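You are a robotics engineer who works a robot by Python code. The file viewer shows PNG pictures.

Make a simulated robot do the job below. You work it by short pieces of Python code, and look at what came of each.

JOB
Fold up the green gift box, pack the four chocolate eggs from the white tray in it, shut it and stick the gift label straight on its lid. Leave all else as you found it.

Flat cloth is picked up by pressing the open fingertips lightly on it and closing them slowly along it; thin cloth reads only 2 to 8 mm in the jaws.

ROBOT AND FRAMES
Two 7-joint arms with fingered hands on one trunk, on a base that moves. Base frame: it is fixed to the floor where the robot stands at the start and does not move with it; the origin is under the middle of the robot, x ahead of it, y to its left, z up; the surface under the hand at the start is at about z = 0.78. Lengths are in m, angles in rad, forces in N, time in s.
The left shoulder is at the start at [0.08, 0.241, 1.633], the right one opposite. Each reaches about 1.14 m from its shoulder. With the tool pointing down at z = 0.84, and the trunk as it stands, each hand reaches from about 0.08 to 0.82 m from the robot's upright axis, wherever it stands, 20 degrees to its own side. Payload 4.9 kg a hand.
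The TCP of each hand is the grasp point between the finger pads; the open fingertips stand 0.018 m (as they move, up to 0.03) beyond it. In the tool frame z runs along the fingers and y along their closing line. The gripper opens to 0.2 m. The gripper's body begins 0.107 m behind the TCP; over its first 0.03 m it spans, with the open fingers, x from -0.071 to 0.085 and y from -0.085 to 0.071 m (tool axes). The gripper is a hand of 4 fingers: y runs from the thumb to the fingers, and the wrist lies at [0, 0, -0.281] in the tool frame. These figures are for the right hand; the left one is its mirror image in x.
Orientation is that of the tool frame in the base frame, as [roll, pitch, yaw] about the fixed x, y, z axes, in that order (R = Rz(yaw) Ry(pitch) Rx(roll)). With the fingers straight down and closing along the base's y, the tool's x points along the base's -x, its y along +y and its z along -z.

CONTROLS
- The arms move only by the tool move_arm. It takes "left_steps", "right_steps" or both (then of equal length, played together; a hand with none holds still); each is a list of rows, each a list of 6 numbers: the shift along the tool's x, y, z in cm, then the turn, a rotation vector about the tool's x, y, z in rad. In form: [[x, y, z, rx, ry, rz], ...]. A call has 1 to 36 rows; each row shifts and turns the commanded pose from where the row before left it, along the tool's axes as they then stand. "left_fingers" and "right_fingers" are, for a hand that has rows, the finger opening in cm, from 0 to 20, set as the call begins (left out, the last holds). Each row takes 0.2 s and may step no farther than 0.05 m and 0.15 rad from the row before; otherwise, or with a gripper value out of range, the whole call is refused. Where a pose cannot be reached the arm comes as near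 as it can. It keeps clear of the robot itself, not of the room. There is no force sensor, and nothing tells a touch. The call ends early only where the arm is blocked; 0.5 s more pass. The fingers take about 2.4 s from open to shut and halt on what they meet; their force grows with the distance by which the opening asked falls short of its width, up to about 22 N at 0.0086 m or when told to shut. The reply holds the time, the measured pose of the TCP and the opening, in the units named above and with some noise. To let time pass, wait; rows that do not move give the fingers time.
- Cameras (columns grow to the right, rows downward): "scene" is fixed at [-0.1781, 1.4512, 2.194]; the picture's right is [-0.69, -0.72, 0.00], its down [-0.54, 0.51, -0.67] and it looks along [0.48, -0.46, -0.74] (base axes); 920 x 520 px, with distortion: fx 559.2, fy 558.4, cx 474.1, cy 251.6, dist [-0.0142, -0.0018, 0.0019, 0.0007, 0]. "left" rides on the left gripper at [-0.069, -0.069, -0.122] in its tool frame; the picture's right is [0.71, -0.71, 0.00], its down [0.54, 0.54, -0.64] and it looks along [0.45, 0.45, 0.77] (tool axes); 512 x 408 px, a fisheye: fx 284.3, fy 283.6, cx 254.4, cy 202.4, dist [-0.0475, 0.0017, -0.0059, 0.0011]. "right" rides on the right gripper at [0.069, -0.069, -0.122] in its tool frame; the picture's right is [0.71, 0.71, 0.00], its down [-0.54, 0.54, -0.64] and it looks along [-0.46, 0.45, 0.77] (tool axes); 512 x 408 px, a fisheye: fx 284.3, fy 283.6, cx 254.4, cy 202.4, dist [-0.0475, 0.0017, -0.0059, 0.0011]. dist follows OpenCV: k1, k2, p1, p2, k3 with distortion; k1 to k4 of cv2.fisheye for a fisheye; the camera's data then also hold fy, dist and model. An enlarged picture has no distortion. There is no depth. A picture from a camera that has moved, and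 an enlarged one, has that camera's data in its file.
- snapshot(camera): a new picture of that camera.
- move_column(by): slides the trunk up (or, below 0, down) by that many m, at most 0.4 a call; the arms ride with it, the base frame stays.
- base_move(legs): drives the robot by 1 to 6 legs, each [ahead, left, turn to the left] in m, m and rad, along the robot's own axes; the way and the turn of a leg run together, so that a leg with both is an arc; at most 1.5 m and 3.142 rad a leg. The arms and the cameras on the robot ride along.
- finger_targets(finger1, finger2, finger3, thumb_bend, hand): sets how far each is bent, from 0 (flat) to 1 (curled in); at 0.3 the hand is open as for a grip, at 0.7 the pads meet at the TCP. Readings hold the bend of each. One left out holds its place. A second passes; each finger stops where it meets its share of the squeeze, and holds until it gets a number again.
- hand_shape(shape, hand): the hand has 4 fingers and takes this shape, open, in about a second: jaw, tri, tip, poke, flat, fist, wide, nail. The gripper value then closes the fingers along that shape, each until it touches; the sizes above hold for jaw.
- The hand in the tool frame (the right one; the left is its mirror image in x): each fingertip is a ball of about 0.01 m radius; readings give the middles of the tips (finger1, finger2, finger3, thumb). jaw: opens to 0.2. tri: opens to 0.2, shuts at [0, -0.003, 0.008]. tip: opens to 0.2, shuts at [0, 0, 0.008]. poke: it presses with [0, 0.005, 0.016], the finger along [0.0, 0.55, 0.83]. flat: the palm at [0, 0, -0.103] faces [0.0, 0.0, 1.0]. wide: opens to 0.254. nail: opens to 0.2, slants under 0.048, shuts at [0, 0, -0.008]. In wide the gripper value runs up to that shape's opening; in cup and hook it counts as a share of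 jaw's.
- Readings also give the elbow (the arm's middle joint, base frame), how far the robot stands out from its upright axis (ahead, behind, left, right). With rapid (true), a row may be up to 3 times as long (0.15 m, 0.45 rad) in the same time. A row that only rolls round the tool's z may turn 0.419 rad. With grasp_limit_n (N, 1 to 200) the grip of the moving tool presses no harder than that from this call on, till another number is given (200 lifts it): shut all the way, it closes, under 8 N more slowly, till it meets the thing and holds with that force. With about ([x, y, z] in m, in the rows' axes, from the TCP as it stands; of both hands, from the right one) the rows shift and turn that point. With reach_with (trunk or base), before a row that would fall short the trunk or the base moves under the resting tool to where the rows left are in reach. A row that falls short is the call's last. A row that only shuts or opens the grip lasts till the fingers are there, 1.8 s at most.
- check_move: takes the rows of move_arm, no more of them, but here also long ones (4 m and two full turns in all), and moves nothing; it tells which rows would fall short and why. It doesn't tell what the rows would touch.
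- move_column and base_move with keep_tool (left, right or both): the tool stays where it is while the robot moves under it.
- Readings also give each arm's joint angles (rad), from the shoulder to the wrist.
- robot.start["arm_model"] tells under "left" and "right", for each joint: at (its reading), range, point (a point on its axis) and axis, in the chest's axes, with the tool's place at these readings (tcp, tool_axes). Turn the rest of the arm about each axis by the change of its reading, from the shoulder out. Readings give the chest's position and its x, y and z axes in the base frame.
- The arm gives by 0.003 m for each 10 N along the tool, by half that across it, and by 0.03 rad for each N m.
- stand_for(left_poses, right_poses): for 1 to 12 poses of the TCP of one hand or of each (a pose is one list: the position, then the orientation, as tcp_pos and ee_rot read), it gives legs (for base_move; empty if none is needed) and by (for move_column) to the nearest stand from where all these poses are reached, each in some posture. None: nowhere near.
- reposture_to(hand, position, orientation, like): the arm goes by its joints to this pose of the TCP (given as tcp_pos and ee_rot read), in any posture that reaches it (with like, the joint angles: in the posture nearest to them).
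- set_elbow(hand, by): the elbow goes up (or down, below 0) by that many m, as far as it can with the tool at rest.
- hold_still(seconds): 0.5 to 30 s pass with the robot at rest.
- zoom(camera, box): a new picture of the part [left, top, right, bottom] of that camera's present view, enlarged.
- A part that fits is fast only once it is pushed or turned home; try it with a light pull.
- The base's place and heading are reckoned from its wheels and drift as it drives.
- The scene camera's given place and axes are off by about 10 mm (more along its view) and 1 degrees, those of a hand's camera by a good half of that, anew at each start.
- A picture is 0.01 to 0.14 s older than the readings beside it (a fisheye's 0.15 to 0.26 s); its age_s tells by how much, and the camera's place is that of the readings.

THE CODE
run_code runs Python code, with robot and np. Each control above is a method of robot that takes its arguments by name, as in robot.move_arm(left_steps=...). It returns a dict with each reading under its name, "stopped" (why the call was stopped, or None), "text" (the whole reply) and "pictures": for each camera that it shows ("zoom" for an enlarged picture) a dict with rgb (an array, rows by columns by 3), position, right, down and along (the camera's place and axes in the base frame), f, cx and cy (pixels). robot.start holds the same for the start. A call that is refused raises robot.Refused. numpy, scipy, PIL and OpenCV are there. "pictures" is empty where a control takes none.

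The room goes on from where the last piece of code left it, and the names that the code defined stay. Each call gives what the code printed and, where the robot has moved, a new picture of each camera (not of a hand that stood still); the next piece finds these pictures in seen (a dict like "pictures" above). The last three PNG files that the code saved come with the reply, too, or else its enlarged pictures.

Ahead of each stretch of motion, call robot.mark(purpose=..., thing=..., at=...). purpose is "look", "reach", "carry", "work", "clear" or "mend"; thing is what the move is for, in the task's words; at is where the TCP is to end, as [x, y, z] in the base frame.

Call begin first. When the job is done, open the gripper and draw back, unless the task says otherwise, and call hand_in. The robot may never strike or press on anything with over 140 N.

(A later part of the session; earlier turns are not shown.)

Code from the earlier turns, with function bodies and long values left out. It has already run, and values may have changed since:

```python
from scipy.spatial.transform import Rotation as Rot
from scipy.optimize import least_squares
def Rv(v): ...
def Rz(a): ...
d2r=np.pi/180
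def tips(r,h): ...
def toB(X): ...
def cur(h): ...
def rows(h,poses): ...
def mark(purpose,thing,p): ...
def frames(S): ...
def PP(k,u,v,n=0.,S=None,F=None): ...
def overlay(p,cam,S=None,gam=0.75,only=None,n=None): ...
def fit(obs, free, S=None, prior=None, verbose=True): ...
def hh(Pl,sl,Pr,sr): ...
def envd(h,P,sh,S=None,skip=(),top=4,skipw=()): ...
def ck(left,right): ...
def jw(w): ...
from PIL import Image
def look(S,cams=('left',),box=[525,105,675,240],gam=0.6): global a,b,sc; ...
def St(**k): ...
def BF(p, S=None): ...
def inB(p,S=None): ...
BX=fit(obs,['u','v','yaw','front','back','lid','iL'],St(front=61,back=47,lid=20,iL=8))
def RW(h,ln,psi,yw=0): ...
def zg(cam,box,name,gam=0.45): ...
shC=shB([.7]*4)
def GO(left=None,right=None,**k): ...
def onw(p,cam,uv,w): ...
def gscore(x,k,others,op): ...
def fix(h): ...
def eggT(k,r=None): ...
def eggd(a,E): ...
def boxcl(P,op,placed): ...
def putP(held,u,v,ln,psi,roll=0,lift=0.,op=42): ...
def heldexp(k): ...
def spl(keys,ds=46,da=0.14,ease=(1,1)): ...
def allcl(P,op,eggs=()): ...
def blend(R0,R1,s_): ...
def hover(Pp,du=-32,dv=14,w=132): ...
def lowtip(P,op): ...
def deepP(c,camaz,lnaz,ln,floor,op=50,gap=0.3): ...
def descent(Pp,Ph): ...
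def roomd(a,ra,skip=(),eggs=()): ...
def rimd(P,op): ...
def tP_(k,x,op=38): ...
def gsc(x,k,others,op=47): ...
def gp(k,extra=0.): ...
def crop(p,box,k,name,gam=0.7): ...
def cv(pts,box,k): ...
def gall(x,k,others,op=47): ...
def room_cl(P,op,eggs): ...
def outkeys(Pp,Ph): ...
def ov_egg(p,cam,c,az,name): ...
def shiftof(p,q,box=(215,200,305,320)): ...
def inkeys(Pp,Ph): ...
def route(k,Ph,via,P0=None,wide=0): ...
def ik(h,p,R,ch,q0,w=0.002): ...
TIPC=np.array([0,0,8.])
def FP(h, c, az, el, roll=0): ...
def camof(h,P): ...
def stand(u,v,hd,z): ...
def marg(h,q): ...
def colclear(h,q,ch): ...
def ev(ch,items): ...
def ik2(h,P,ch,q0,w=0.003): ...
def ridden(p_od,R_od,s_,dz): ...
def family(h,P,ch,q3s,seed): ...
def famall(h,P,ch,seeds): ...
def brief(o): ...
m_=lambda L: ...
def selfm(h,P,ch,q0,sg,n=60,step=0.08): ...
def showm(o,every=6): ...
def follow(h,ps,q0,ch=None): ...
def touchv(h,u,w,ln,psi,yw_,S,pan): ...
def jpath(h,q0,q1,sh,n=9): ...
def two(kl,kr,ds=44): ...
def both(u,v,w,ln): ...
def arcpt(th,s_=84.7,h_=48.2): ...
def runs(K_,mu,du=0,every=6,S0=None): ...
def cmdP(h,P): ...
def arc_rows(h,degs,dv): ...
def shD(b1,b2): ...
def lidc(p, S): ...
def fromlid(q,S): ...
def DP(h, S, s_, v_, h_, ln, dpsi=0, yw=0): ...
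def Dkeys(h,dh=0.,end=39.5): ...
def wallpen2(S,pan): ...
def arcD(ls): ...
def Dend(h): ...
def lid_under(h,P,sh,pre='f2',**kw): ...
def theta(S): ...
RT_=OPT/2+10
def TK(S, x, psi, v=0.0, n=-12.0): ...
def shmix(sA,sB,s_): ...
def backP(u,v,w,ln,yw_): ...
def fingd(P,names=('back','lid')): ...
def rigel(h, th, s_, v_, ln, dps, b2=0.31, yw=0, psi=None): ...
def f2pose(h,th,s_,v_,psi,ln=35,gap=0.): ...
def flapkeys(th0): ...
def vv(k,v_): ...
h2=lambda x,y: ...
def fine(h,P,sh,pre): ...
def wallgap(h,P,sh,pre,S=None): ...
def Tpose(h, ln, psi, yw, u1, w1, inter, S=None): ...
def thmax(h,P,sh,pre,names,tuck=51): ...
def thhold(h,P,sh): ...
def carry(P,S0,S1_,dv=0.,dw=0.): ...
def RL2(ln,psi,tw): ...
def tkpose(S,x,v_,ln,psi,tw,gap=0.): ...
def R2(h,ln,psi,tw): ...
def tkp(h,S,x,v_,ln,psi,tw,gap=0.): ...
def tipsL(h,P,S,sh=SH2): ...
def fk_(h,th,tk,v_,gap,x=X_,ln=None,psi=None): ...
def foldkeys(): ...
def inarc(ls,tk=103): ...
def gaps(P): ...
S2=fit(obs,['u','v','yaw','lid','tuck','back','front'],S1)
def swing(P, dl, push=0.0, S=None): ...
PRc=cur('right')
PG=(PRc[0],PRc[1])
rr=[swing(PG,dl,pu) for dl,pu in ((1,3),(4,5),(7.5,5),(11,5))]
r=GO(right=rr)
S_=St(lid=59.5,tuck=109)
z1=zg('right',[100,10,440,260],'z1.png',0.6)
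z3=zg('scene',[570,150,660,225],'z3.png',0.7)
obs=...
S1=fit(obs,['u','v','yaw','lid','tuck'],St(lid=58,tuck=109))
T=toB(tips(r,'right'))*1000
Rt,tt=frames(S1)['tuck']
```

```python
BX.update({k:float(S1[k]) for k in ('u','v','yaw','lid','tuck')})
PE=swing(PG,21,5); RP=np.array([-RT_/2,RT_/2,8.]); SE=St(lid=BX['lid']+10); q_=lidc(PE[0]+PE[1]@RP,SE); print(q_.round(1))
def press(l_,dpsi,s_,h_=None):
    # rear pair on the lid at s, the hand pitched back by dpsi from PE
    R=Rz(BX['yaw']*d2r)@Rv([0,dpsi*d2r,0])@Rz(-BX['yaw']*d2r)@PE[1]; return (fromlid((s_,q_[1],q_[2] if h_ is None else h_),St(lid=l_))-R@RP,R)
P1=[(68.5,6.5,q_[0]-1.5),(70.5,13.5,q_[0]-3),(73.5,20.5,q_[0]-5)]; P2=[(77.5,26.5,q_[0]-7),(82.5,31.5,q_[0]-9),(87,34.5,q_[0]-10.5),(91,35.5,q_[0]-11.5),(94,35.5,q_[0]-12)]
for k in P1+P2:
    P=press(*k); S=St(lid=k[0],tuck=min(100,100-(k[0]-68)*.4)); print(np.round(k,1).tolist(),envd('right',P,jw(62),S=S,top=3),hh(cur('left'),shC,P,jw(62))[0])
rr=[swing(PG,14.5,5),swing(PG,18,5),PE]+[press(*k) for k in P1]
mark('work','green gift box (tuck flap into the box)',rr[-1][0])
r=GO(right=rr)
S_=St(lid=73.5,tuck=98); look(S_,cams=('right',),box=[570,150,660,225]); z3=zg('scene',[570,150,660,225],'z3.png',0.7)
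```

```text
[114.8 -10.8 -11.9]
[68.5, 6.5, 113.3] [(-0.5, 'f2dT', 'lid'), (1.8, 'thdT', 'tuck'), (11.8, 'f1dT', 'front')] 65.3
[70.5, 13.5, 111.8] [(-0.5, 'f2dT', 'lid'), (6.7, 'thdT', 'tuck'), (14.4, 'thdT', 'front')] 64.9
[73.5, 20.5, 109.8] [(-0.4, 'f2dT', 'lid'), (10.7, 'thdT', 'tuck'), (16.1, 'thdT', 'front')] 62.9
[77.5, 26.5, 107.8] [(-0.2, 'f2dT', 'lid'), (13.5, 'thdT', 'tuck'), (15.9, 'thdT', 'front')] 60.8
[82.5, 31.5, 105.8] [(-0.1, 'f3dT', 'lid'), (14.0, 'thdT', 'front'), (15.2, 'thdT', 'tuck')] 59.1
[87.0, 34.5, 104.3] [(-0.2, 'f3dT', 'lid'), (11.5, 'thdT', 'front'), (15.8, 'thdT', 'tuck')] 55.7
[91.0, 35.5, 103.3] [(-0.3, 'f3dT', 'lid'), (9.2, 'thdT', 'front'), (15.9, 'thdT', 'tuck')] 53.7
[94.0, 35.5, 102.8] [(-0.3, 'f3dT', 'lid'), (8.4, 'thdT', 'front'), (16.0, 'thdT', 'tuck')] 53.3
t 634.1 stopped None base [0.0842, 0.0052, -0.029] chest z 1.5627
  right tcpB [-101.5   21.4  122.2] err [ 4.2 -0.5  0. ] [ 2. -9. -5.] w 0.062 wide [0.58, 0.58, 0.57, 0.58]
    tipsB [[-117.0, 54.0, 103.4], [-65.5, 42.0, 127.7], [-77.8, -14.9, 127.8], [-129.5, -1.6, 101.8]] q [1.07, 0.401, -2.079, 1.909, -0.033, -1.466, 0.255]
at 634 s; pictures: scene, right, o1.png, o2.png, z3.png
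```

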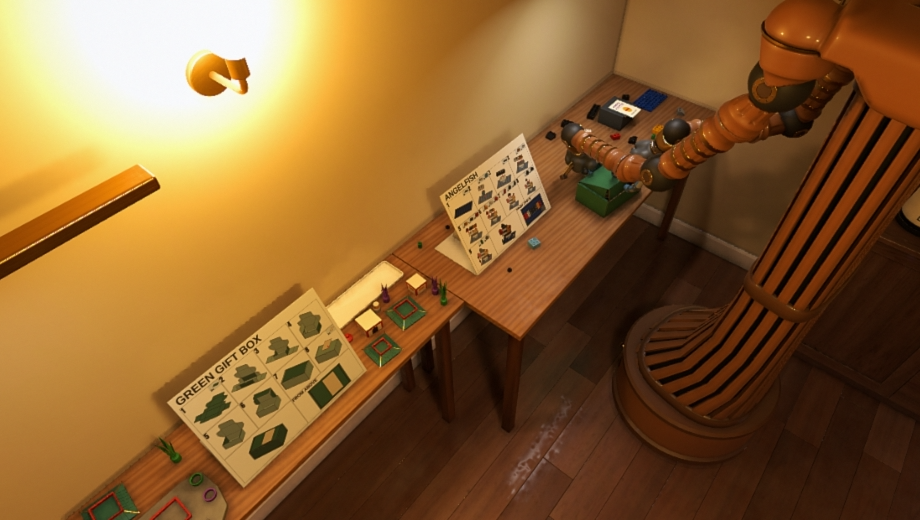

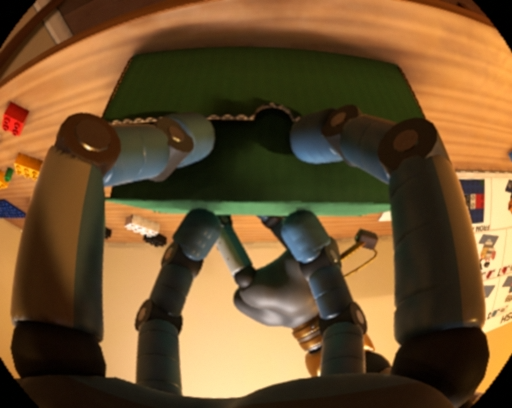

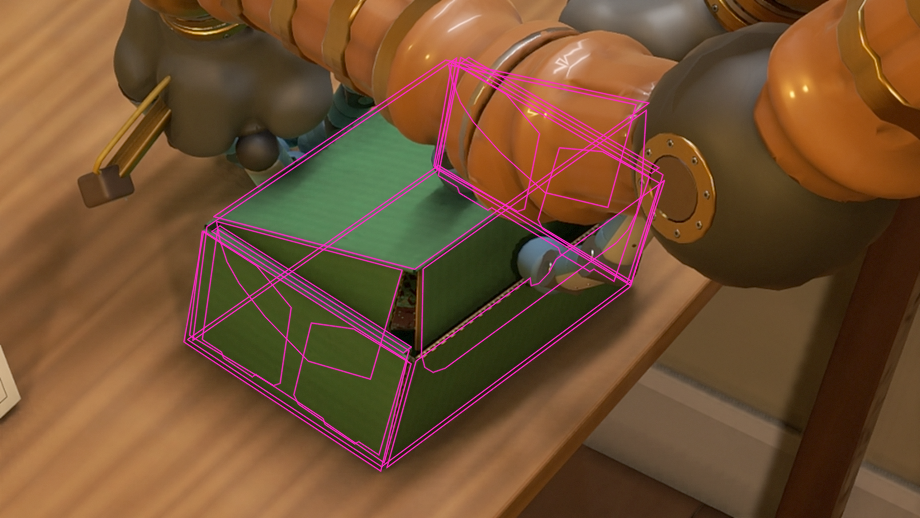

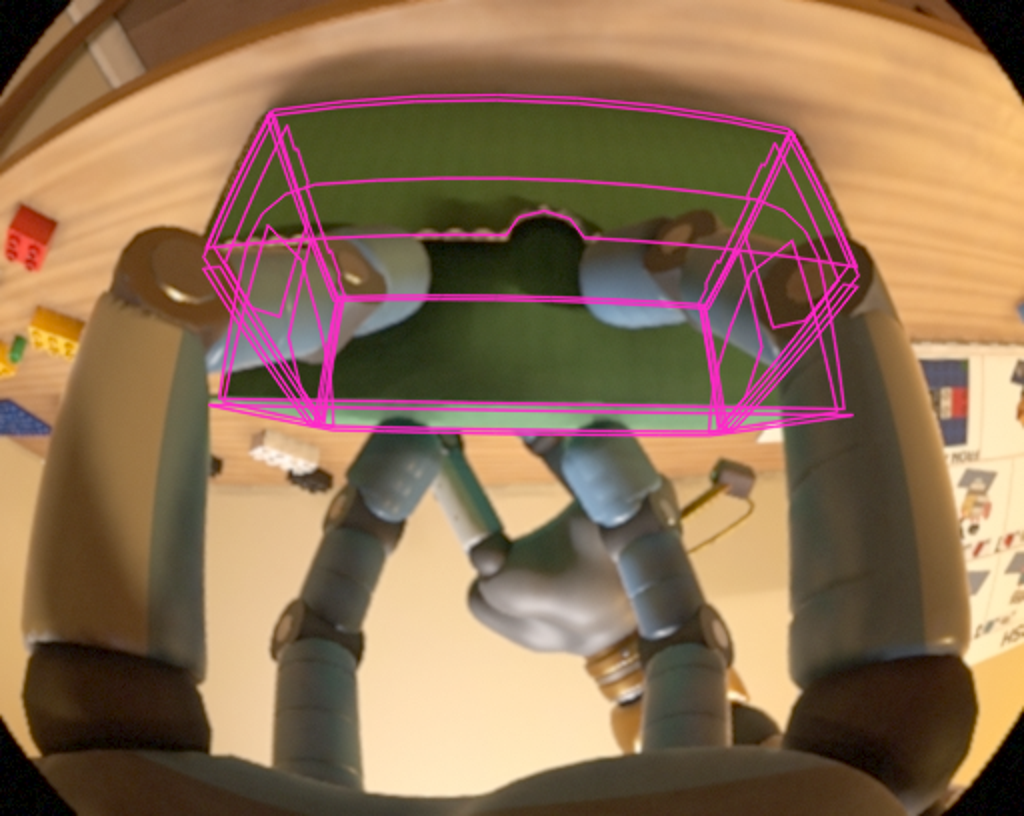

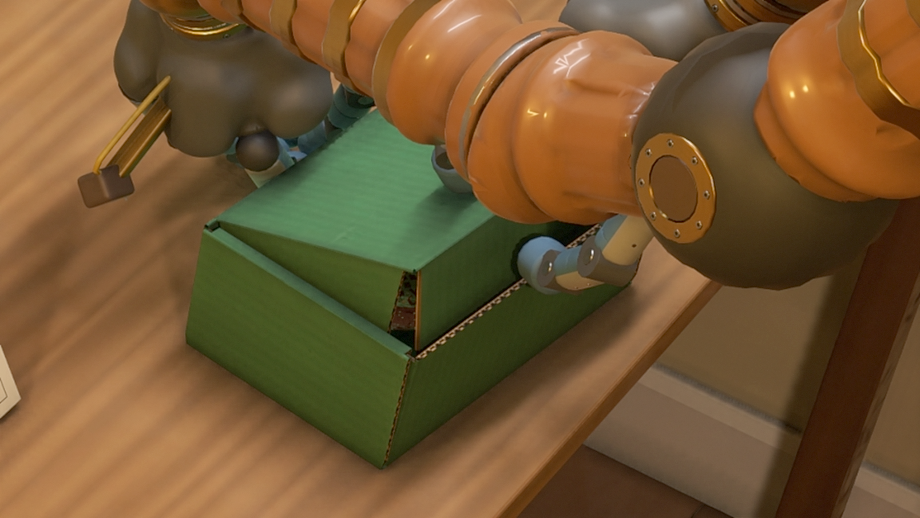

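```python
P2=[(77.5,27.5,q_[0]-5.5),(82.5,34,q_[0]-7),(87,39,q_[0]-8.5),(91,42,q_[0]-9.5),(94.5,42.5,q_[0]-10)]
rr=[press(*k) for k in P2]
print([envd('right',P,jw(62),S=St(lid=k[0],tuck=92),top=1,skipw=('lid',))[0] for P,k in zip(rr,P2)])
mark('work','green gift box (press the lid shut)',rr[-1][0])
r=GO(right=rr)
S_=St(lid=93,tuck=90); look(S_,cams=('right',),box=[570,150,660,225]); z3=zg('scene',[570,150,660,225],'z3.png',0.7)
print([inB(t).round(1).tolist() for t in toB(tips(r,'right'))*1000])
```

```text
[(12.8, 'f2dT', 'tuck'), (14.1, 'f2dT', 'tuck'), (15.5, 'f2dT', 'tuck'), (14.5, 'thdT', 'front'), (12.3, 'thdT', 'front')]
t 635.6 stopped None base [0.0841, 0.0052, -0.029] chest z 1.5638
  right tcpB [-110.5   24.3   95.7] err [0.4 1.2 0.8] [-2. -2.  5.] w 0.0619 wide [0.58, 0.58, 0.58, 0.58]
    tipsB [[-132.1, 58.6, 86.2], [-77.0, 46.0, 89.9], [-86.7, -9.2, 89.0], [-144.2, 2.3, 85.3]] q [0.735, 0.293, -1.534, 1.714, 0.26, -1.674, -0.002]
[[-92.7, 18.3, 86.2], [-36.1, 18.6, 89.9], [-33.0, -37.3, 89.0], [-91.6, -39.3, 85.3]]
at 636 s; pictures: scene, right, o1.png, o2.png, z3.png
```

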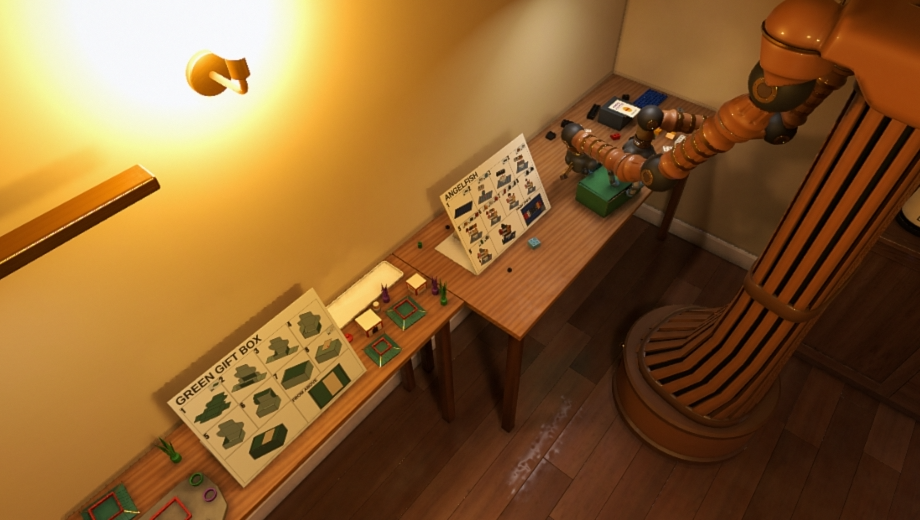

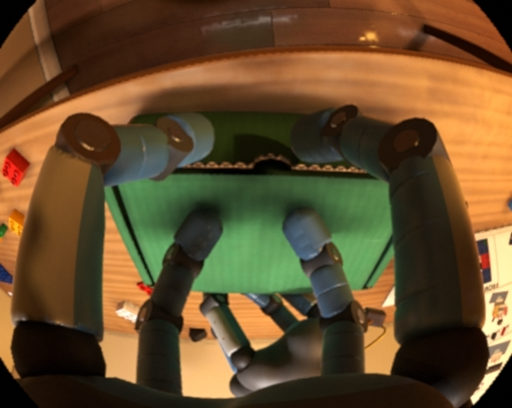

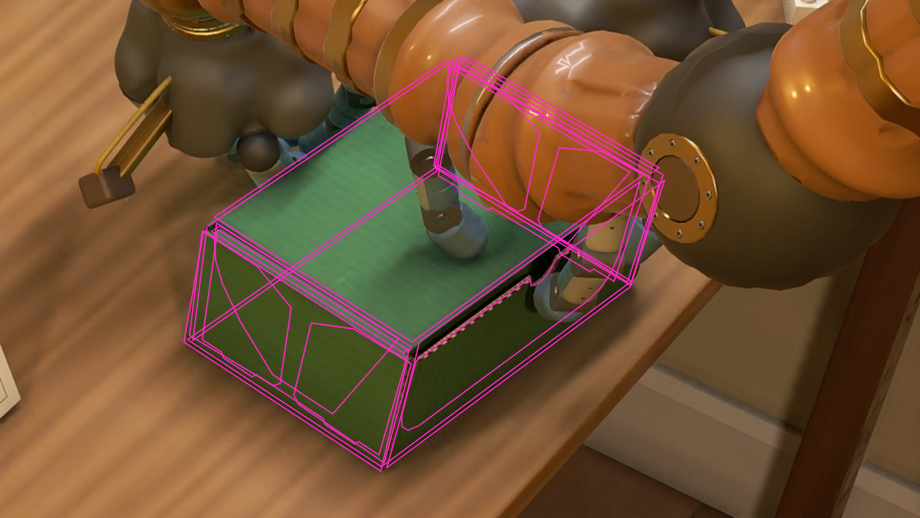

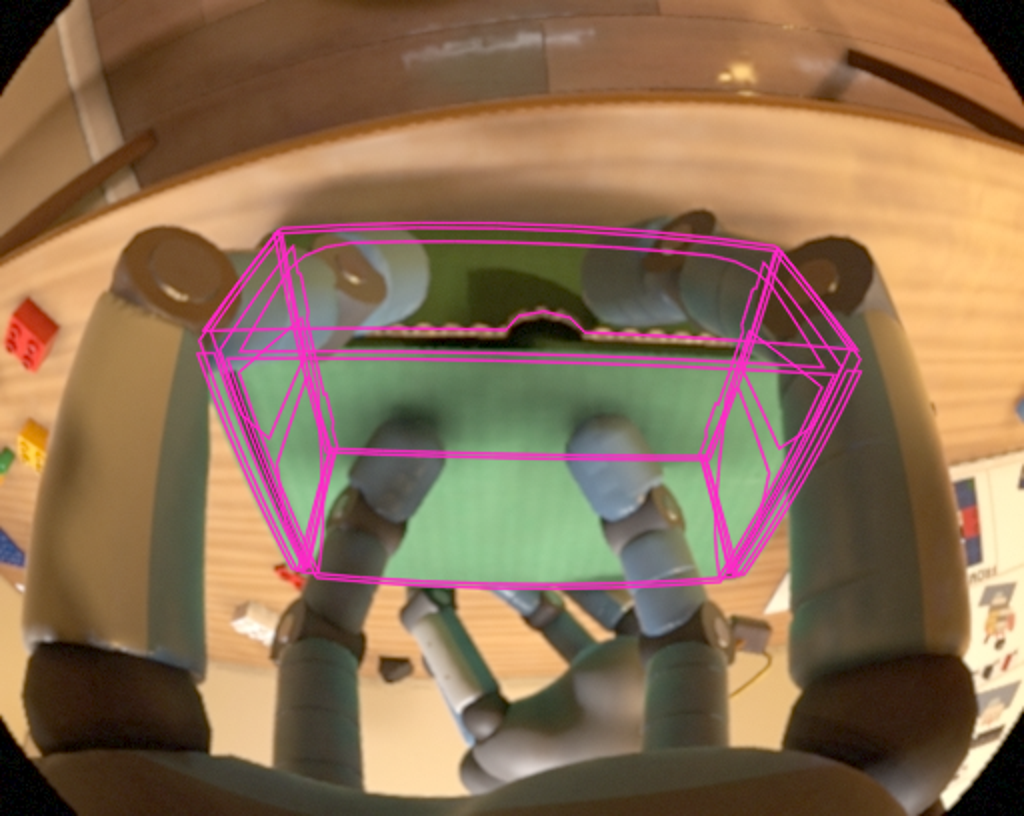

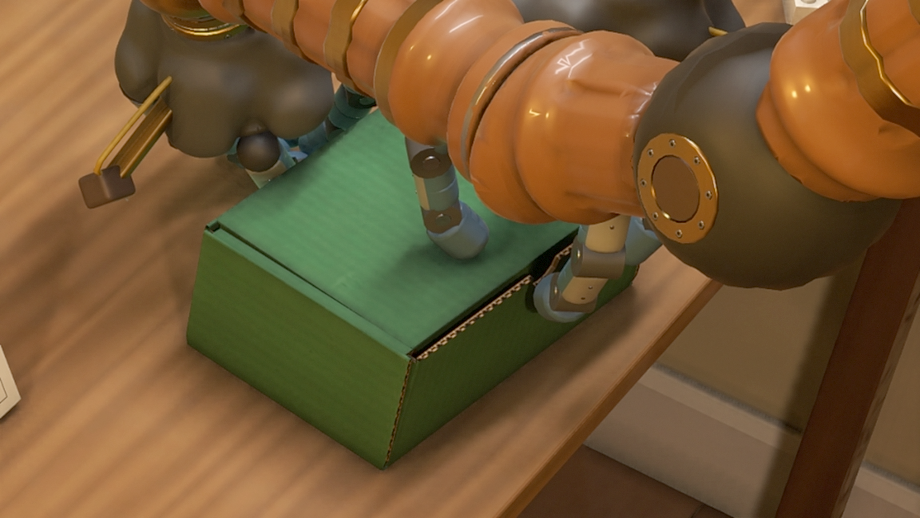

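```python
z1=zg('scene',[160,280,375,490],'z1.png',0.8); z2=zg('scene',[295,345,360,420],'z2.png',0.8); z3=zg('scene',[595,90,655,135],'z3.png',0.8)
```

```text
at 636 s; pictures: z1.png, z2.png, z3.png
```

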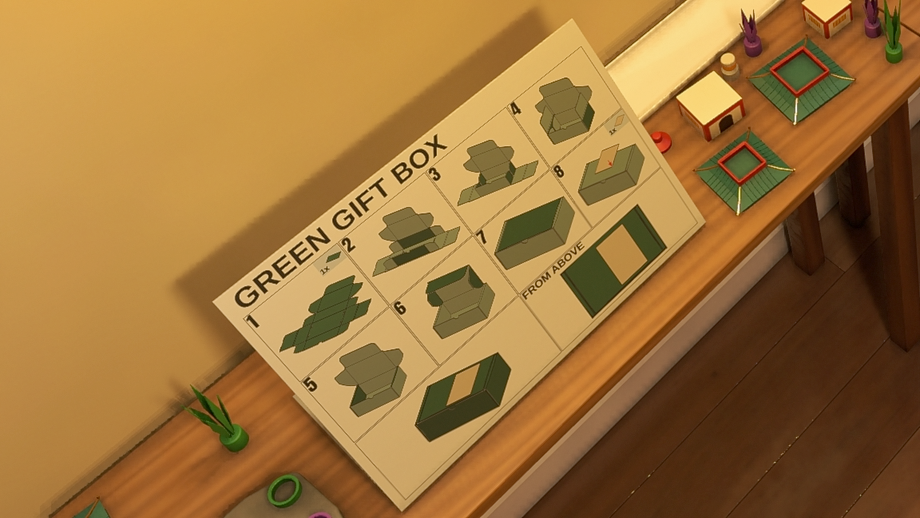

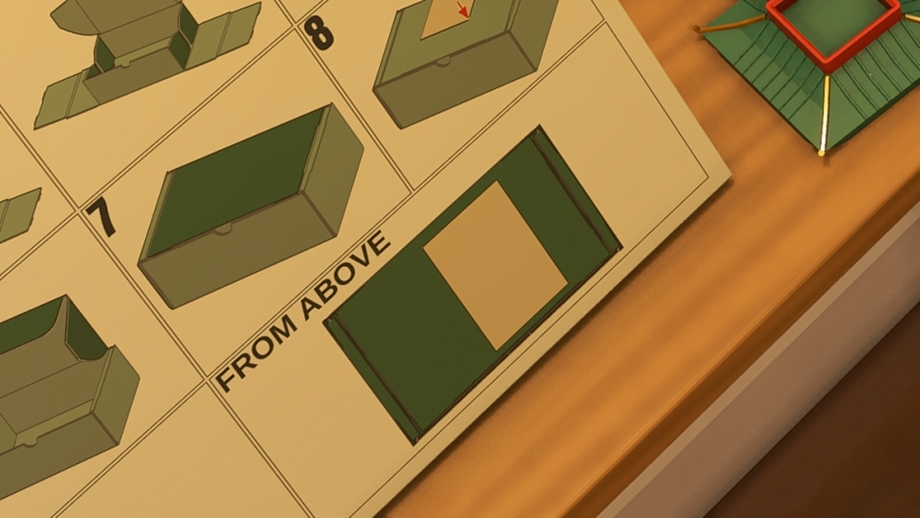

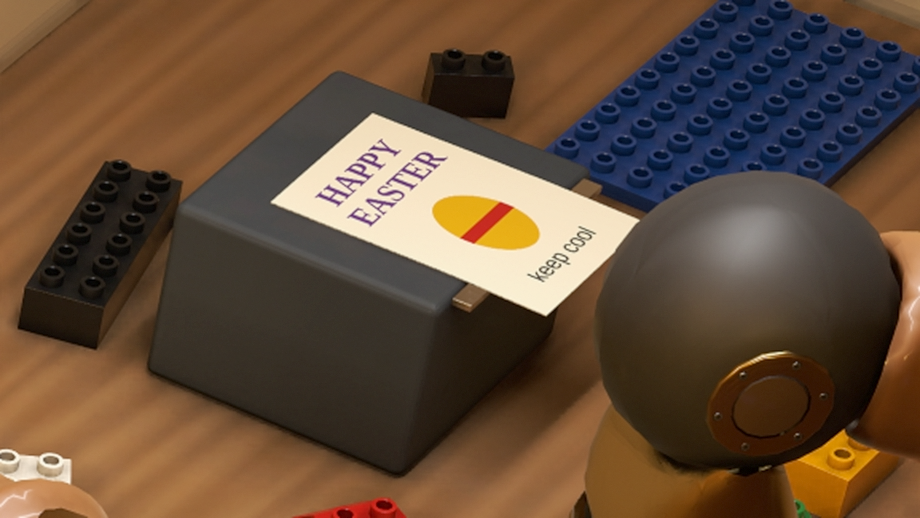

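```python
PRc=cur('right'); p=inB(PRc[0])
rr=[(BF(p+d_),PRc[1]) for d_ in ([0,0,3],[0,0,10],[-4,-4,24],[-12,-14,38])]
mark('clear','green gift box (lid)',rr[-1][0])
r=GO(right=rr)
look(S_,cams=('right',),box=[570,150,660,225]); z3=zg('scene',[570,150,660,225],'z3.png',0.7)
```

```text
t 636.9 stopped None base [0.0841, 0.0052, -0.029] chest z 1.5637
  right tcpB [-124.4   12.6  133.2] err [1.3 0.4 0.3] [ 3. -2.  4.] w 0.062 wide [0.58, 0.58, 0.58, 0.58]
    tipsB [[-146.0, 46.9, 123.9], [-90.0, 35.5, 127.4], [-101.4, -21.9, 126.6], [-158.2, -9.3, 122.7]] q [0.855, 0.271, -1.604, 1.836, 0.246, -1.768, -0.026]
at 637 s; pictures: scene, right, o1.png, o2.png, z3.png
```

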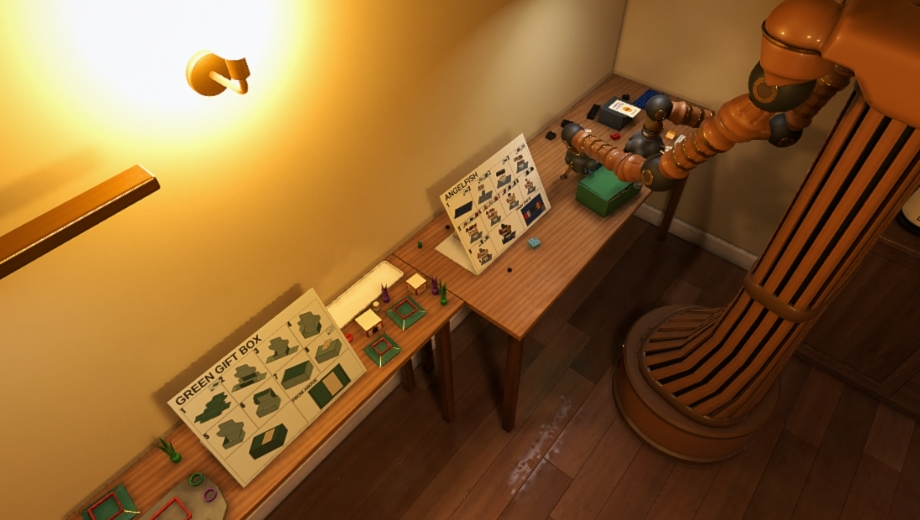

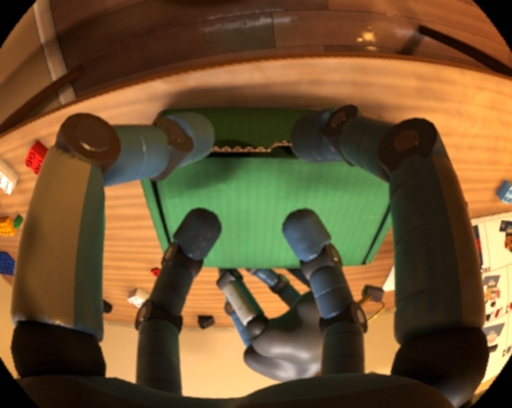

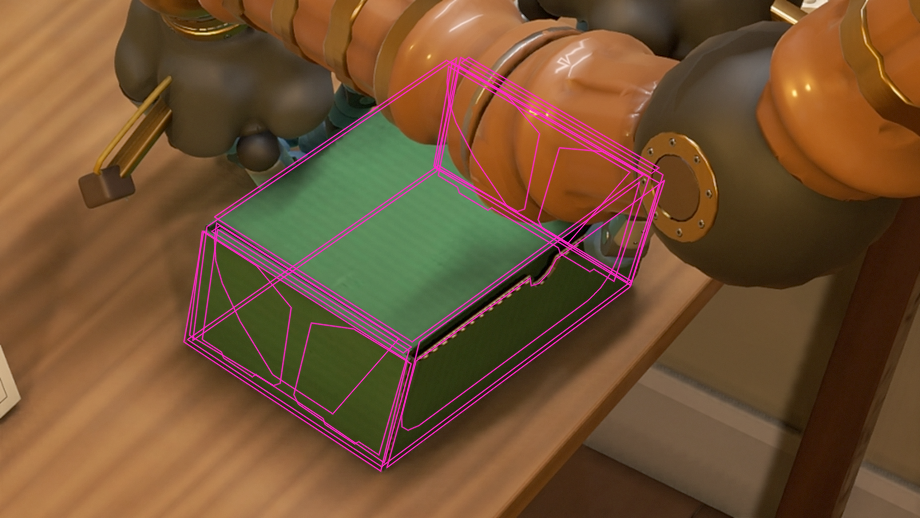

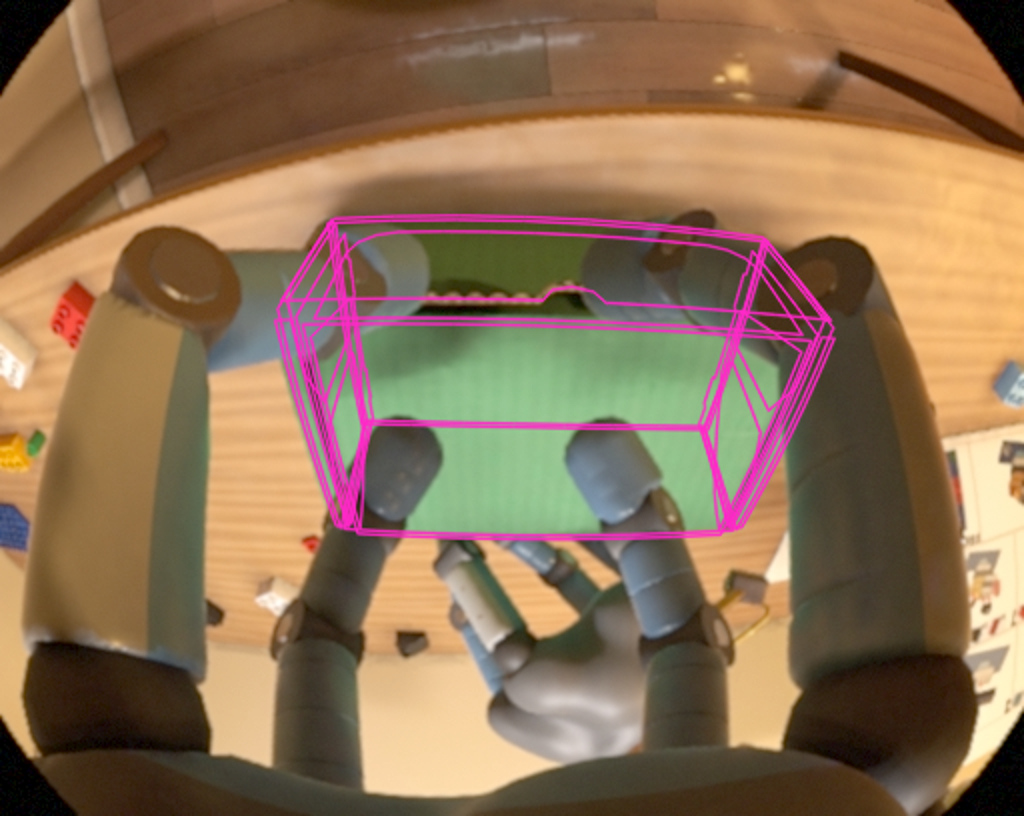

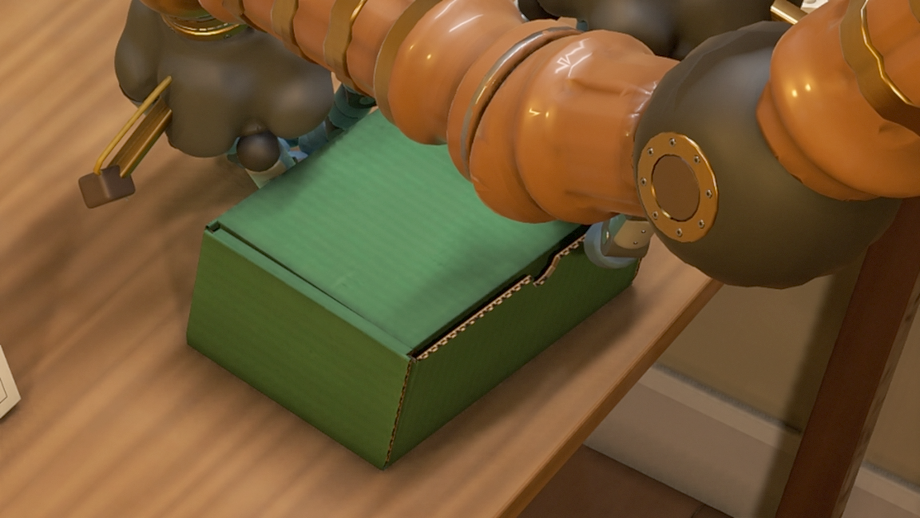

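```python
BX.update(lid=93.,tuck=90.,dL=89.,dR=89.)
LC=np.array([[168.8,-414.3,69],[162.4,-489.8,69],[48.8,-479.6,69],[54.1,-403.9,69]])
def Lrot(az,el): return Rz(az*d2r)@Rv([0,el*d2r,0])
def HinL(ry,roll): return FP('right',(0,0,0),ry,0,roll)[1]
def LP(c,az,el,ry=20,roll=0): R=Lrot(az,el)@HinL(ry,roll); return (np.array(c,float)-R@TIPC,R)
near=(LC[2]+LC[3])/2; far=(LC[0]+LC[1])/2; AZ=np.degrees(np.arctan2(*(far-near)[1::-1])); cpk=near+Rz(AZ*d2r)@[12,0,0]; print(AZ,cpk)
def putc(el,gap=0.): return BF((62.1-102.6*np.cos(el*d2r),0,81.5+gap+102.6*np.sin(el*d2r)))
PRc=cur('right'); q0=r['right_joint angles']
for ry in (20,10):
  for roll in (0,90,-90):
    PK=LP(cpk,AZ,20,ry,roll); PT=LP(putc(20),BX['yaw'],20,ry,roll); rv=Rot.from_matrix(PK[1]@PRc[1].T).as_rotvec()
    for sgn in ((1,-1) if roll==0 else (1,)):
        rv2=rv if sgn>0 else rv*(1-2*np.pi/np.linalg.norm(rv))
        ps=[(PRc[0]+(PK[0]-PRc[0])*s_+[-60*np.sin(np.pi*s_),0,40*np.sin(np.pi*s_)],Rv(rv2*s_)@PRc[1]) for s_ in np.linspace(0,1,25)]
        F=follow('right',ps,q0); ps2=[(PK[0]+(PT[0]-PK[0])*s_+[0,0,50*np.sin(np.pi*s_)],blend(PK[1],PT[1],s_)) for s_ in np.linspace(0,1,14)]; F2=follow('right',ps2,F[-1][0])
        print(ry,roll,sgn,round(np.linalg.norm(rv2)/d2r),'err',round(max(f[1] for f in F+F2),1),'maxstep',max(np.abs(a_[0]-b_[0]).max() for a_,b_ in zip((F+F2)[:-1],(F+F2)[1:])).round(2),F[-1][0].round(2),F[-1][2].round(0),F2[-1][0].round(2),F2[-1][2].round(0))
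    print('    ',envd('right',PK,jw(40),top=3),envd('right',PT,jw(10),top=3))
```

```text
-5.1559586638329415 [  63.40144525 -442.82840461   69.        ]
20 0 1 163 err 0.1 maxstep 0.29 [ 0.87  0.49 -0.77  0.62  1.99 -0.85  0.47] [-459. -307.  407.] [ 1.05 -0.77 -0.59  1.7   1.18 -0.72  0.52] [-639.  178.  439.]
20 0 -1 197 err 5.3 maxstep 0.29 [ 0.81  0.97 -2.54  0.62 -2.02 -0.84 -0.22] [-400. -399.  505.] [ 0.93  0.71 -2.54  1.7  -1.   -1.04 -1.89] [-467. -342.  425.]
     [(-6.1, 'f1dT', 'DISP'), (21.8, 'f2p', 'table'), (47.4, 'f3p', 'BRICK')] [(2.1, 'f2m', 'lid'), (3.6, 'f2m', 'tuck'), (3.9, 'f2m', 'front')]
20 90 1 124 err 5.3 maxstep 0.37 [ 1.    0.61 -1.31  0.63 -0.64  0.74 -1.22] [-468. -343.  425.] [ 0.93  0.71 -2.54  1.7  -1.   -1.04 -0.32] [-467. -342.  425.]
     [(-6.1, 'thdT', 'DISP'), (21.8, 'f1p', 'table'), (47.4, 'f2p', 'BRICK')] [(2.1, 'f1m', 'lid'), (3.6, 'f1m', 'tuck'), (3.9, 'f1m', 'front')]
20 -90 1 95 err 0.1 maxstep 0.29 [ 0.93  0.53 -0.97  0.62  2.16 -0.8  -1.13] [-464. -319.  412.] [ 1.22 -0.85 -0.56  1.7   1.12 -0.87 -1.14] [-594.  210.  463.]
     [(-6.1, 'f2dT', 'DISP'), (21.8, 'f3p', 'table'), (47.4, 'thp', 'BRICK')] [(2.1, 'f3m', 'lid'), (3.6, 'f3m', 'tuck'), (3.9, 'f3m', 'front')]
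10 0 1 169 err 0.1 maxstep 0.27 [ 1.07  0.39 -1.    0.88  1.98 -0.58  0.55] [-508. -279.  380.] [ 1.1  -0.86 -0.61  1.68  1.31 -0.56  0.31] [-631.  211.  468.]
10 0 -1 191 err 0.1 maxstep 0.23 [ 0.87  1.02 -2.54  0.88 -1.64 -0.72 -0.64] [-412. -423.  524.] [ 0.93  0.61 -2.5   1.68 -0.95 -1.21 -2.01] [-478. -308.  401.]
     [(-2.7, 'f1dT', 'DISP'), (25.5, 'f2p', 'table'), (37.3, 'f3p', 'BRICK')] [(4.4, 'f2m', 'lid'), (6.0, 'f2m', 'tuck'), (6.6, 'f2m', 'front')]
10 90 1 118 err 0.1 maxstep 0.41 [ 0.93  0.98 -2.43  0.88 -1.78 -0.66  0.95] [-430. -423.  513.] [ 1.1   0.54 -2.54  1.68 -1.02 -1.1  -0.51] [-523. -297.  386.]
     [(-2.7, 'thdT', 'DISP'), (25.5, 'f1p', 'table'), (37.3, 'f2p', 'BRICK')] [(4.4, 'f1m', 'lid'), (6.0, 'f1m', 'tuck'), (6.6, 'f1m', 'front')]
10 -90 1 98 err 1.7 maxstep 1.07 [ 1.11  0.41 -1.12  0.88  2.08 -0.55 -1.05] [-511. -289.  384.] [ 1.1   0.54 -2.54  1.68 -1.02 -1.1   2.63] [-523. -297.  386.]
     [(-2.7, 'f2dT', 'DISP'), (25.5, 'f3p', 'table'), (37.3, 'thp', 'BRICK')] [(4.4, 'f3m', 'lid'), (6.0, 'f3m', 'tuck'), (6.6, 'f3m', 'front')]
at 637 s; pictures: none, as the robot has not moved
```

```python
def cklong(h,ps):
    st,_=rows(h,ps); return robot.check_move(**{h+'_steps':st})['text'].split('\nleft fingertips')[0].split('\nright fingertips')[0][:330]
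def wayrot(P0,P1,sgn=1,n=10,bump=(-60,0,40)):
    rv=Rot.from_matrix(P1[1]@P0[1].T).as_rotvec(); rv=rv if sgn>0 else rv*(1-2*np.pi/np.linalg.norm(rv))
    return [(P0[0]+(P1[0]-P0[0])*s_+np.array(bump)*np.sin(np.pi*s_),Rv(rv*s_)@P0[1]) for s_ in np.linspace(0,1,n+1)[1:]]
for ry in (20,30):
  for roll,sgn in ((0,1),(0,-1),(90,1),(-90,1)):
    PK=LP(cpk,AZ,20,ry,roll); PT=LP(putc(20),BX['yaw'],20,ry,roll)
    print(ry,roll,sgn,cklong('right',wayrot(PRc,PK,sgn,12)+wayrot(PK,PT,1,10,(0,0,50))))
```

```text
20 0 1 every row is in reach
20 0 -1 every row is in reach
20 90 1 every row is in reach
20 -90 1 every row is in reach
30 0 1 right hand would fall short: row 12 (row 12: the arm is stretched; short by 0.022 m and 0.087 rad; another posture of the arm reaches the last pose; with reach_with the robot looks for a place from which the rows are in reach)
30 0 -1 right hand would fall short: row 12, 20 (row 12: the arm is stretched; short by 0.01 m and 0.052 rad; another posture of the arm reaches the last pose; with reach_with the robot looks for a place from which the rows are in reach)
30 90 1 right hand would fall short: row 12 (row 12: the arm is stretched; short by 0.009 m and 0.035 rad; another posture of the arm reaches the last pose; with reach_with the robot looks for a place from which the rows are in reach)
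30 -90 1 right hand would fall short: row 12 (row 12: the arm is stretched; short by 0.013 m and 0.035 rad; another posture of the arm reaches the last pose; with reach_with the robot looks for a place from which the rows are in reach)
at 637 s; pictures: scene
```

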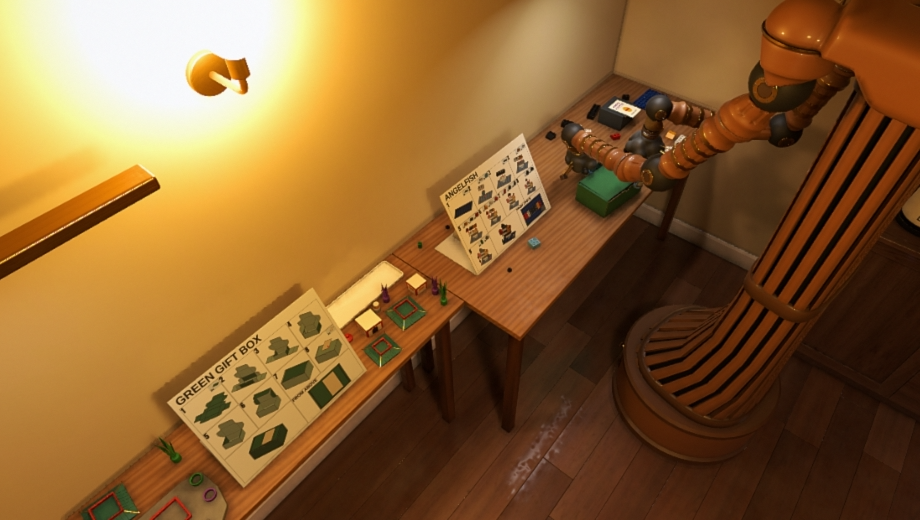

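```python
PK=LP(cpk,AZ,20); PRE=LP(cpk+Rz(AZ*d2r)@[-48,0,4],AZ,20)
def aer(R,az):
    s_=least_squares(lambda x:Rot.from_matrix(FP('right',(0,0,0),*x)[1]@R.T).as_rotvec(),az); return s_.x,s_.cost
x1,_=aer(PRE[1],[15,20,0]); print(x1)
c0=PRc[0]+PRc[1]@TIPC; c1=PRE[0]+PRE[1]@TIPC
for r0 in (165,-195):
    x0,c_=aer(PRc[1],[-13,87,r0]); print(x0,c_)
    keys=[]
    for s_ in np.linspace(0,1,13):
        x=x0+(x1-x0)*np.array([s_**1.5,s_,s_]); b_=np.sin(np.pi*s_)
        c=c0+(c1-c0)*np.array([s_**2.2,1-(1-s_)**1.35,s_**2.5])+[0,0,25*b_]; keys.append(FP('right',c,*x))
    keys[0]=PRc; keys[-1]=PRE
    rr=spl(keys,ds=44,da=.145); print(len(rr),ck(None,rr))
    for P,(q,e,el) in list(zip(rr,follow('right',rr,q0)))[::2]: print('  ',P[0].round(0),(P[0]-281*P[1][:,2]).round(0),envd('right',P,jw(50),top=1),hh(cur('left'),shC,P,jw(50))[0],q.round(1),round(e,1))
    if r0==165: rrA=rr
    else: rrB=rr
```

```text
[16.01687352 18.74723725  7.0959697 ]
[ -3.44320565  86.96108686 188.62553065] 2.8688940049051857e-13
27 every row is in reach
   [-126.    2.  134.] [-146.    4.  415.] [(36.6, 'f3dT', 'lid')] 72.5 [ 0.9  0.3 -1.7  1.8  0.3 -1.7 -0.1] 0.0
   [-126.  -40.  139.] [-169.  -37.  417.] [(38.7, 'thdT', 'sR')] 90.3 [ 1.1  0.4 -1.9  1.9  0.3 -1.6 -0.2] 0.0
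   [-125.  -86.  145.] [-195.  -84.  417.] [(41.0, 'f1dT', 'oR')] 109.7 [ 1.2  0.6 -2.   2.   0.4 -1.5 -0.4] 0.0
   [-121. -131.  148.] [-217. -129.  413.] [(54.1, 'f2dT', 'sR')] 133.1 [ 1.2  0.8 -2.1  2.   0.4 -1.3 -0.6] 0.0
   [-117. -174.  150.] [-237. -174.  404.] [(75.7, 'f2d', 'sR')] 157.8 [ 1.3  0.9 -2.2  2.   0.4 -1.1 -0.8] 0.0
   [-110. -215.  150.] [-253. -219.  392.] [(90.0, 'f1dT', 'BRICK')] 180.8 [ 1.3  1.  -2.3  2.   0.3 -0.9 -0.9] 0.0
   [-102. -254.  148.] [-267. -262.  375.] [(88.1, 'f1dT', 'BRICK')] 202.4 [ 1.3  1.1 -2.3  2.   0.2 -0.7 -1.1] 0.0
   [ -91. -291.  143.] [-276. -306.  354.] [(83.9, 'f2dT', 'BRICK')] 222.6 [ 1.3  1.2 -2.4  1.9  0.  -0.6 -1.2] 0.0
   [ -78. -326.  136.] [-282. -348.  329.] [(72.8, 'f2d', 'BRICK')] 242.3 [ 1.3  1.2 -2.4  1.8 -0.2 -0.4 -1.3] 0.0
   [ -63. -358.  126.] [-283. -390.  299.] [(54.6, 'f2m', 'BRICK')] 263.0 [ 1.4  1.1 -2.4  1.7 -0.4 -0.2 -1.4] 0.0
   [ -46. -387.  115.] [-280. -429.  266.] [(43.9, 'f2p', 'BRICK')] 285.0 [ 1.5  1.  -2.2  1.5 -0.7  0.  -1.6] 0.0
   [ -27. -413.  101.] [-271. -467.  229.] [(46.9, 'f2p', 'table')] 304.9 [ 1.5  0.8 -2.   1.3 -0.8  0.3 -2. ] 0.0
   [  -5. -433.   85.] [-258. -499.  189.] [(30.8, 'f2p', 'table')] 324.1 [ 1.4  0.6 -1.7  1.  -0.8  0.6 -2.4] 0.0
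   [   8. -441.   76.] [-247. -514.  166.] [(23.1, 'f2p', 'table')] 334.1 [ 1.3  0.6 -1.5  0.8 -0.7  0.7 -2.7] 0.0
[  -3.44320563   86.96108686 -171.37446933] 2.8687408881999336e-13
24 every row is in reach
   [-126.    2.  134.] [-146.    2.  415.] [(36.3, 'f3dT', 'lid')] 68.4 [ 0.9  0.3 -1.6  1.8  0.2 -1.8 -0. ] 0.0
   [-126.  -42.  140.] [-171.  -41.  417.] [(41.8, 'f3dT', 'sR')] 74.8 [ 1.2  0.3 -1.9  1.9  0.2 -1.7  0.2] 0.0
   [-124.  -94.  145.] [-199.  -92.  416.] [(45.7, 'f1dT', 'lid')] 105.7 [ 1.5  0.4 -2.1  2.   0.2 -1.5  0.4] 0.0
   [-120. -144.  149.] [-223. -144.  411.] [(60.5, 'f1dT', 'sR')] 136.1 [ 1.6  0.5 -2.2  2.   0.2 -1.4  0.6] 0.0
   [-114. -193.  150.] [-245. -195.  399.] [(95.3, 'f1dT', 'oR')] 155.4 [ 1.8  0.5 -2.2  2.   0.3 -1.2  0.7] 0.0
   [-105. -239.  149.] [-262. -247.  382.] [(92.3, 'f3dT', 'BRICK')] 188.0 [ 1.8  0.6 -2.2  2.   0.4 -1.   1. ] 0.0
   [ -93. -283.  144.] [-274. -298.  359.] [(84.0, 'f3d', 'BRICK')] 226.2 [ 1.8  0.6 -2.2  1.9  0.5 -0.8  1.2] 0.0
   [ -79. -324.  136.] [-281. -348.  330.] [(68.4, 'f3d', 'BRICK')] 245.1 [ 1.8  0.7 -2.1  1.8  0.6 -0.6  1.2] 0.0
   [ -62. -362.  125.] [-282. -396.  296.] [(51.9, 'f3m', 'BRICK')] 266.1 [ 1.8  0.7 -2.1  1.6  1.  -0.5  1.2] 0.0
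   [ -42. -395.  111.] [-277. -441.  257.] [(38.3, 'f3p', 'BRICK')] 291.2 [ 1.7  0.6 -1.9  1.4  1.5 -0.4  0.9] 0.1
   [ -19. -422.   95.] [-266. -481.  214.] [(30.8, 'f3p', 'BRICK')] 316.5 [ 1.6  0.5 -1.6  1.2  1.8 -0.6  0.6] 0.0
   [   3. -438.   79.] [-251. -509.  176.] [(30.8, 'f2p', 'table')] 334.2 [ 1.3  0.5 -1.4  0.9  2.1 -0.7  0.5] 0.0
at 637 s; pictures: scene
```

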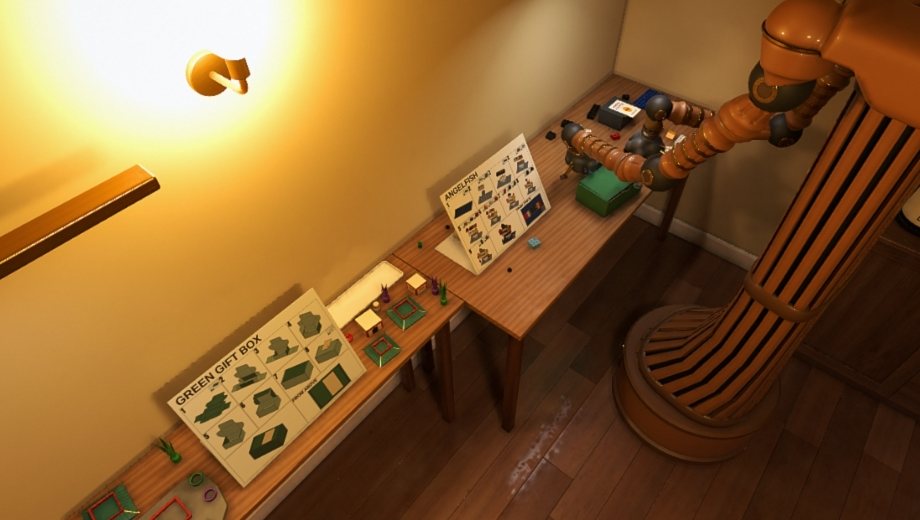

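```python
PT=LP(putc(20),BX['yaw'],20); print(cklong('right',rrB[1::2]+[PK]+wayrot(PK,PT,1,10,(0,0,50))))
PLc=cur('left'); cl=inB(PLc[0]+PLc[1]@TIPC); print(cl.round(0))
RLP=Rz(BX['yaw']*d2r)@Rz(-BX['yaw']*d2r)@RW('left',32,0,0)@Rz(90*d2r)
def LT(c,R=None): R=RLP if R is None else R; return (BF(c)-R@TIPC,R)
kl=[PLc,LT(cl+[9,3,14],PLc[1]),LT((132,-10,85)),LT((116,28,130)),LT((96,52,146))]
rl=spl(kl,ds=26)
for P in rl: print(inB(P[0]).round(0),envd('left',P,shC,top=2),[x for x in envd('left',P,shC,top=30) if x[2]=='CARD'][0][:2])
mark('reach','gift label',PRE[0])
r=GO(left=[PLc]*3+rl,right=rrB,rf=4.0)
z1=zg('right',[110,40,400,300],'z1.png',0.8); z2=zg('scene',[595,85,675,145],'z2.png',0.8); z3=zg('scene',[570,150,660,225],'z3.png',0.7)
```

```text
every row is in reach
[120. -42.  24.]
[126. -37.  38.] [(2.3, 'f1p', 'back'), (3.1, 'f1p', 'lid')] (89.0, 'cam')
[131. -33.  53.] [(10.4, 'f1p', 'back'), (11.3, 'f1p', 'lid')] (86.5, 'cam')
[133. -20.  73.] [(17.7, 'f1p', 'back'), (18.3, 'f1p', 'lid')] (77.6, 'cam')
[132.  -6.  91.] [(26.1, 'f1m', 'back'), (26.8, 'f1m', 'lid')] (69.2, 'cam')
[128.   8. 110.] [(31.7, 'f1m', 'back'), (31.9, 'f1m', 'lid')] (65.9, 'cam')
[121.  22. 128.] [(40.6, 'f1m', 'lid'), (41.2, 'f1m', 'back')] (66.8, 'cam')
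[112.  39. 142.] [(48.7, 'f1d', 'lid'), (49.4, 'f1d', 'back')] (72.3, 'cam')
[102.  50. 149.] [(51.8, 'f1d', 'lid'), (52.9, 'f1d', 'back')] (80.5, 'cam')
[ 96.  56. 153.] [(53.6, 'f1dT', 'lid'), (54.7, 'f1dT', 'back')] (86.2, 'cam')
t 643.0 stopped None base [0.0841, 0.0052, -0.029] chest z 1.5639
  left tcpB [ 61.8  54.9 152.5] err [ 1.5  2.5 -0.3] [ 3. -3.  4.] w 0.0004 fingers [0.68, 0.67, 0.68, 0.7]
    tipsB [[52.9, 57.4, 139.2], [47.9, 43.9, 150.3], [64.9, 40.2, 148.2], [68.8, 54.7, 140.4]] q [0.075, 0.278, -0.12, 1.461, 0.59, -1.665, -2.199]
  right tcpB [   8.8 -439.6   75.8] err [0.5 1.  0.2] [ 0. -5.  6.] w 0.0386 wide [0.62, 0.62, 0.62, 0.62]
    tipsB [[28.7, -458.6, 90.4], [13.9, -457.4, 51.5], [3.9, -416.3, 54.8], [17.4, -417.9, 95.1]] q [1.281, 0.51, -1.381, 0.885, 2.224, -0.73, 0.508]
at 643 s; pictures: scene, right, left, z1.png, z2.png, z3.png
```

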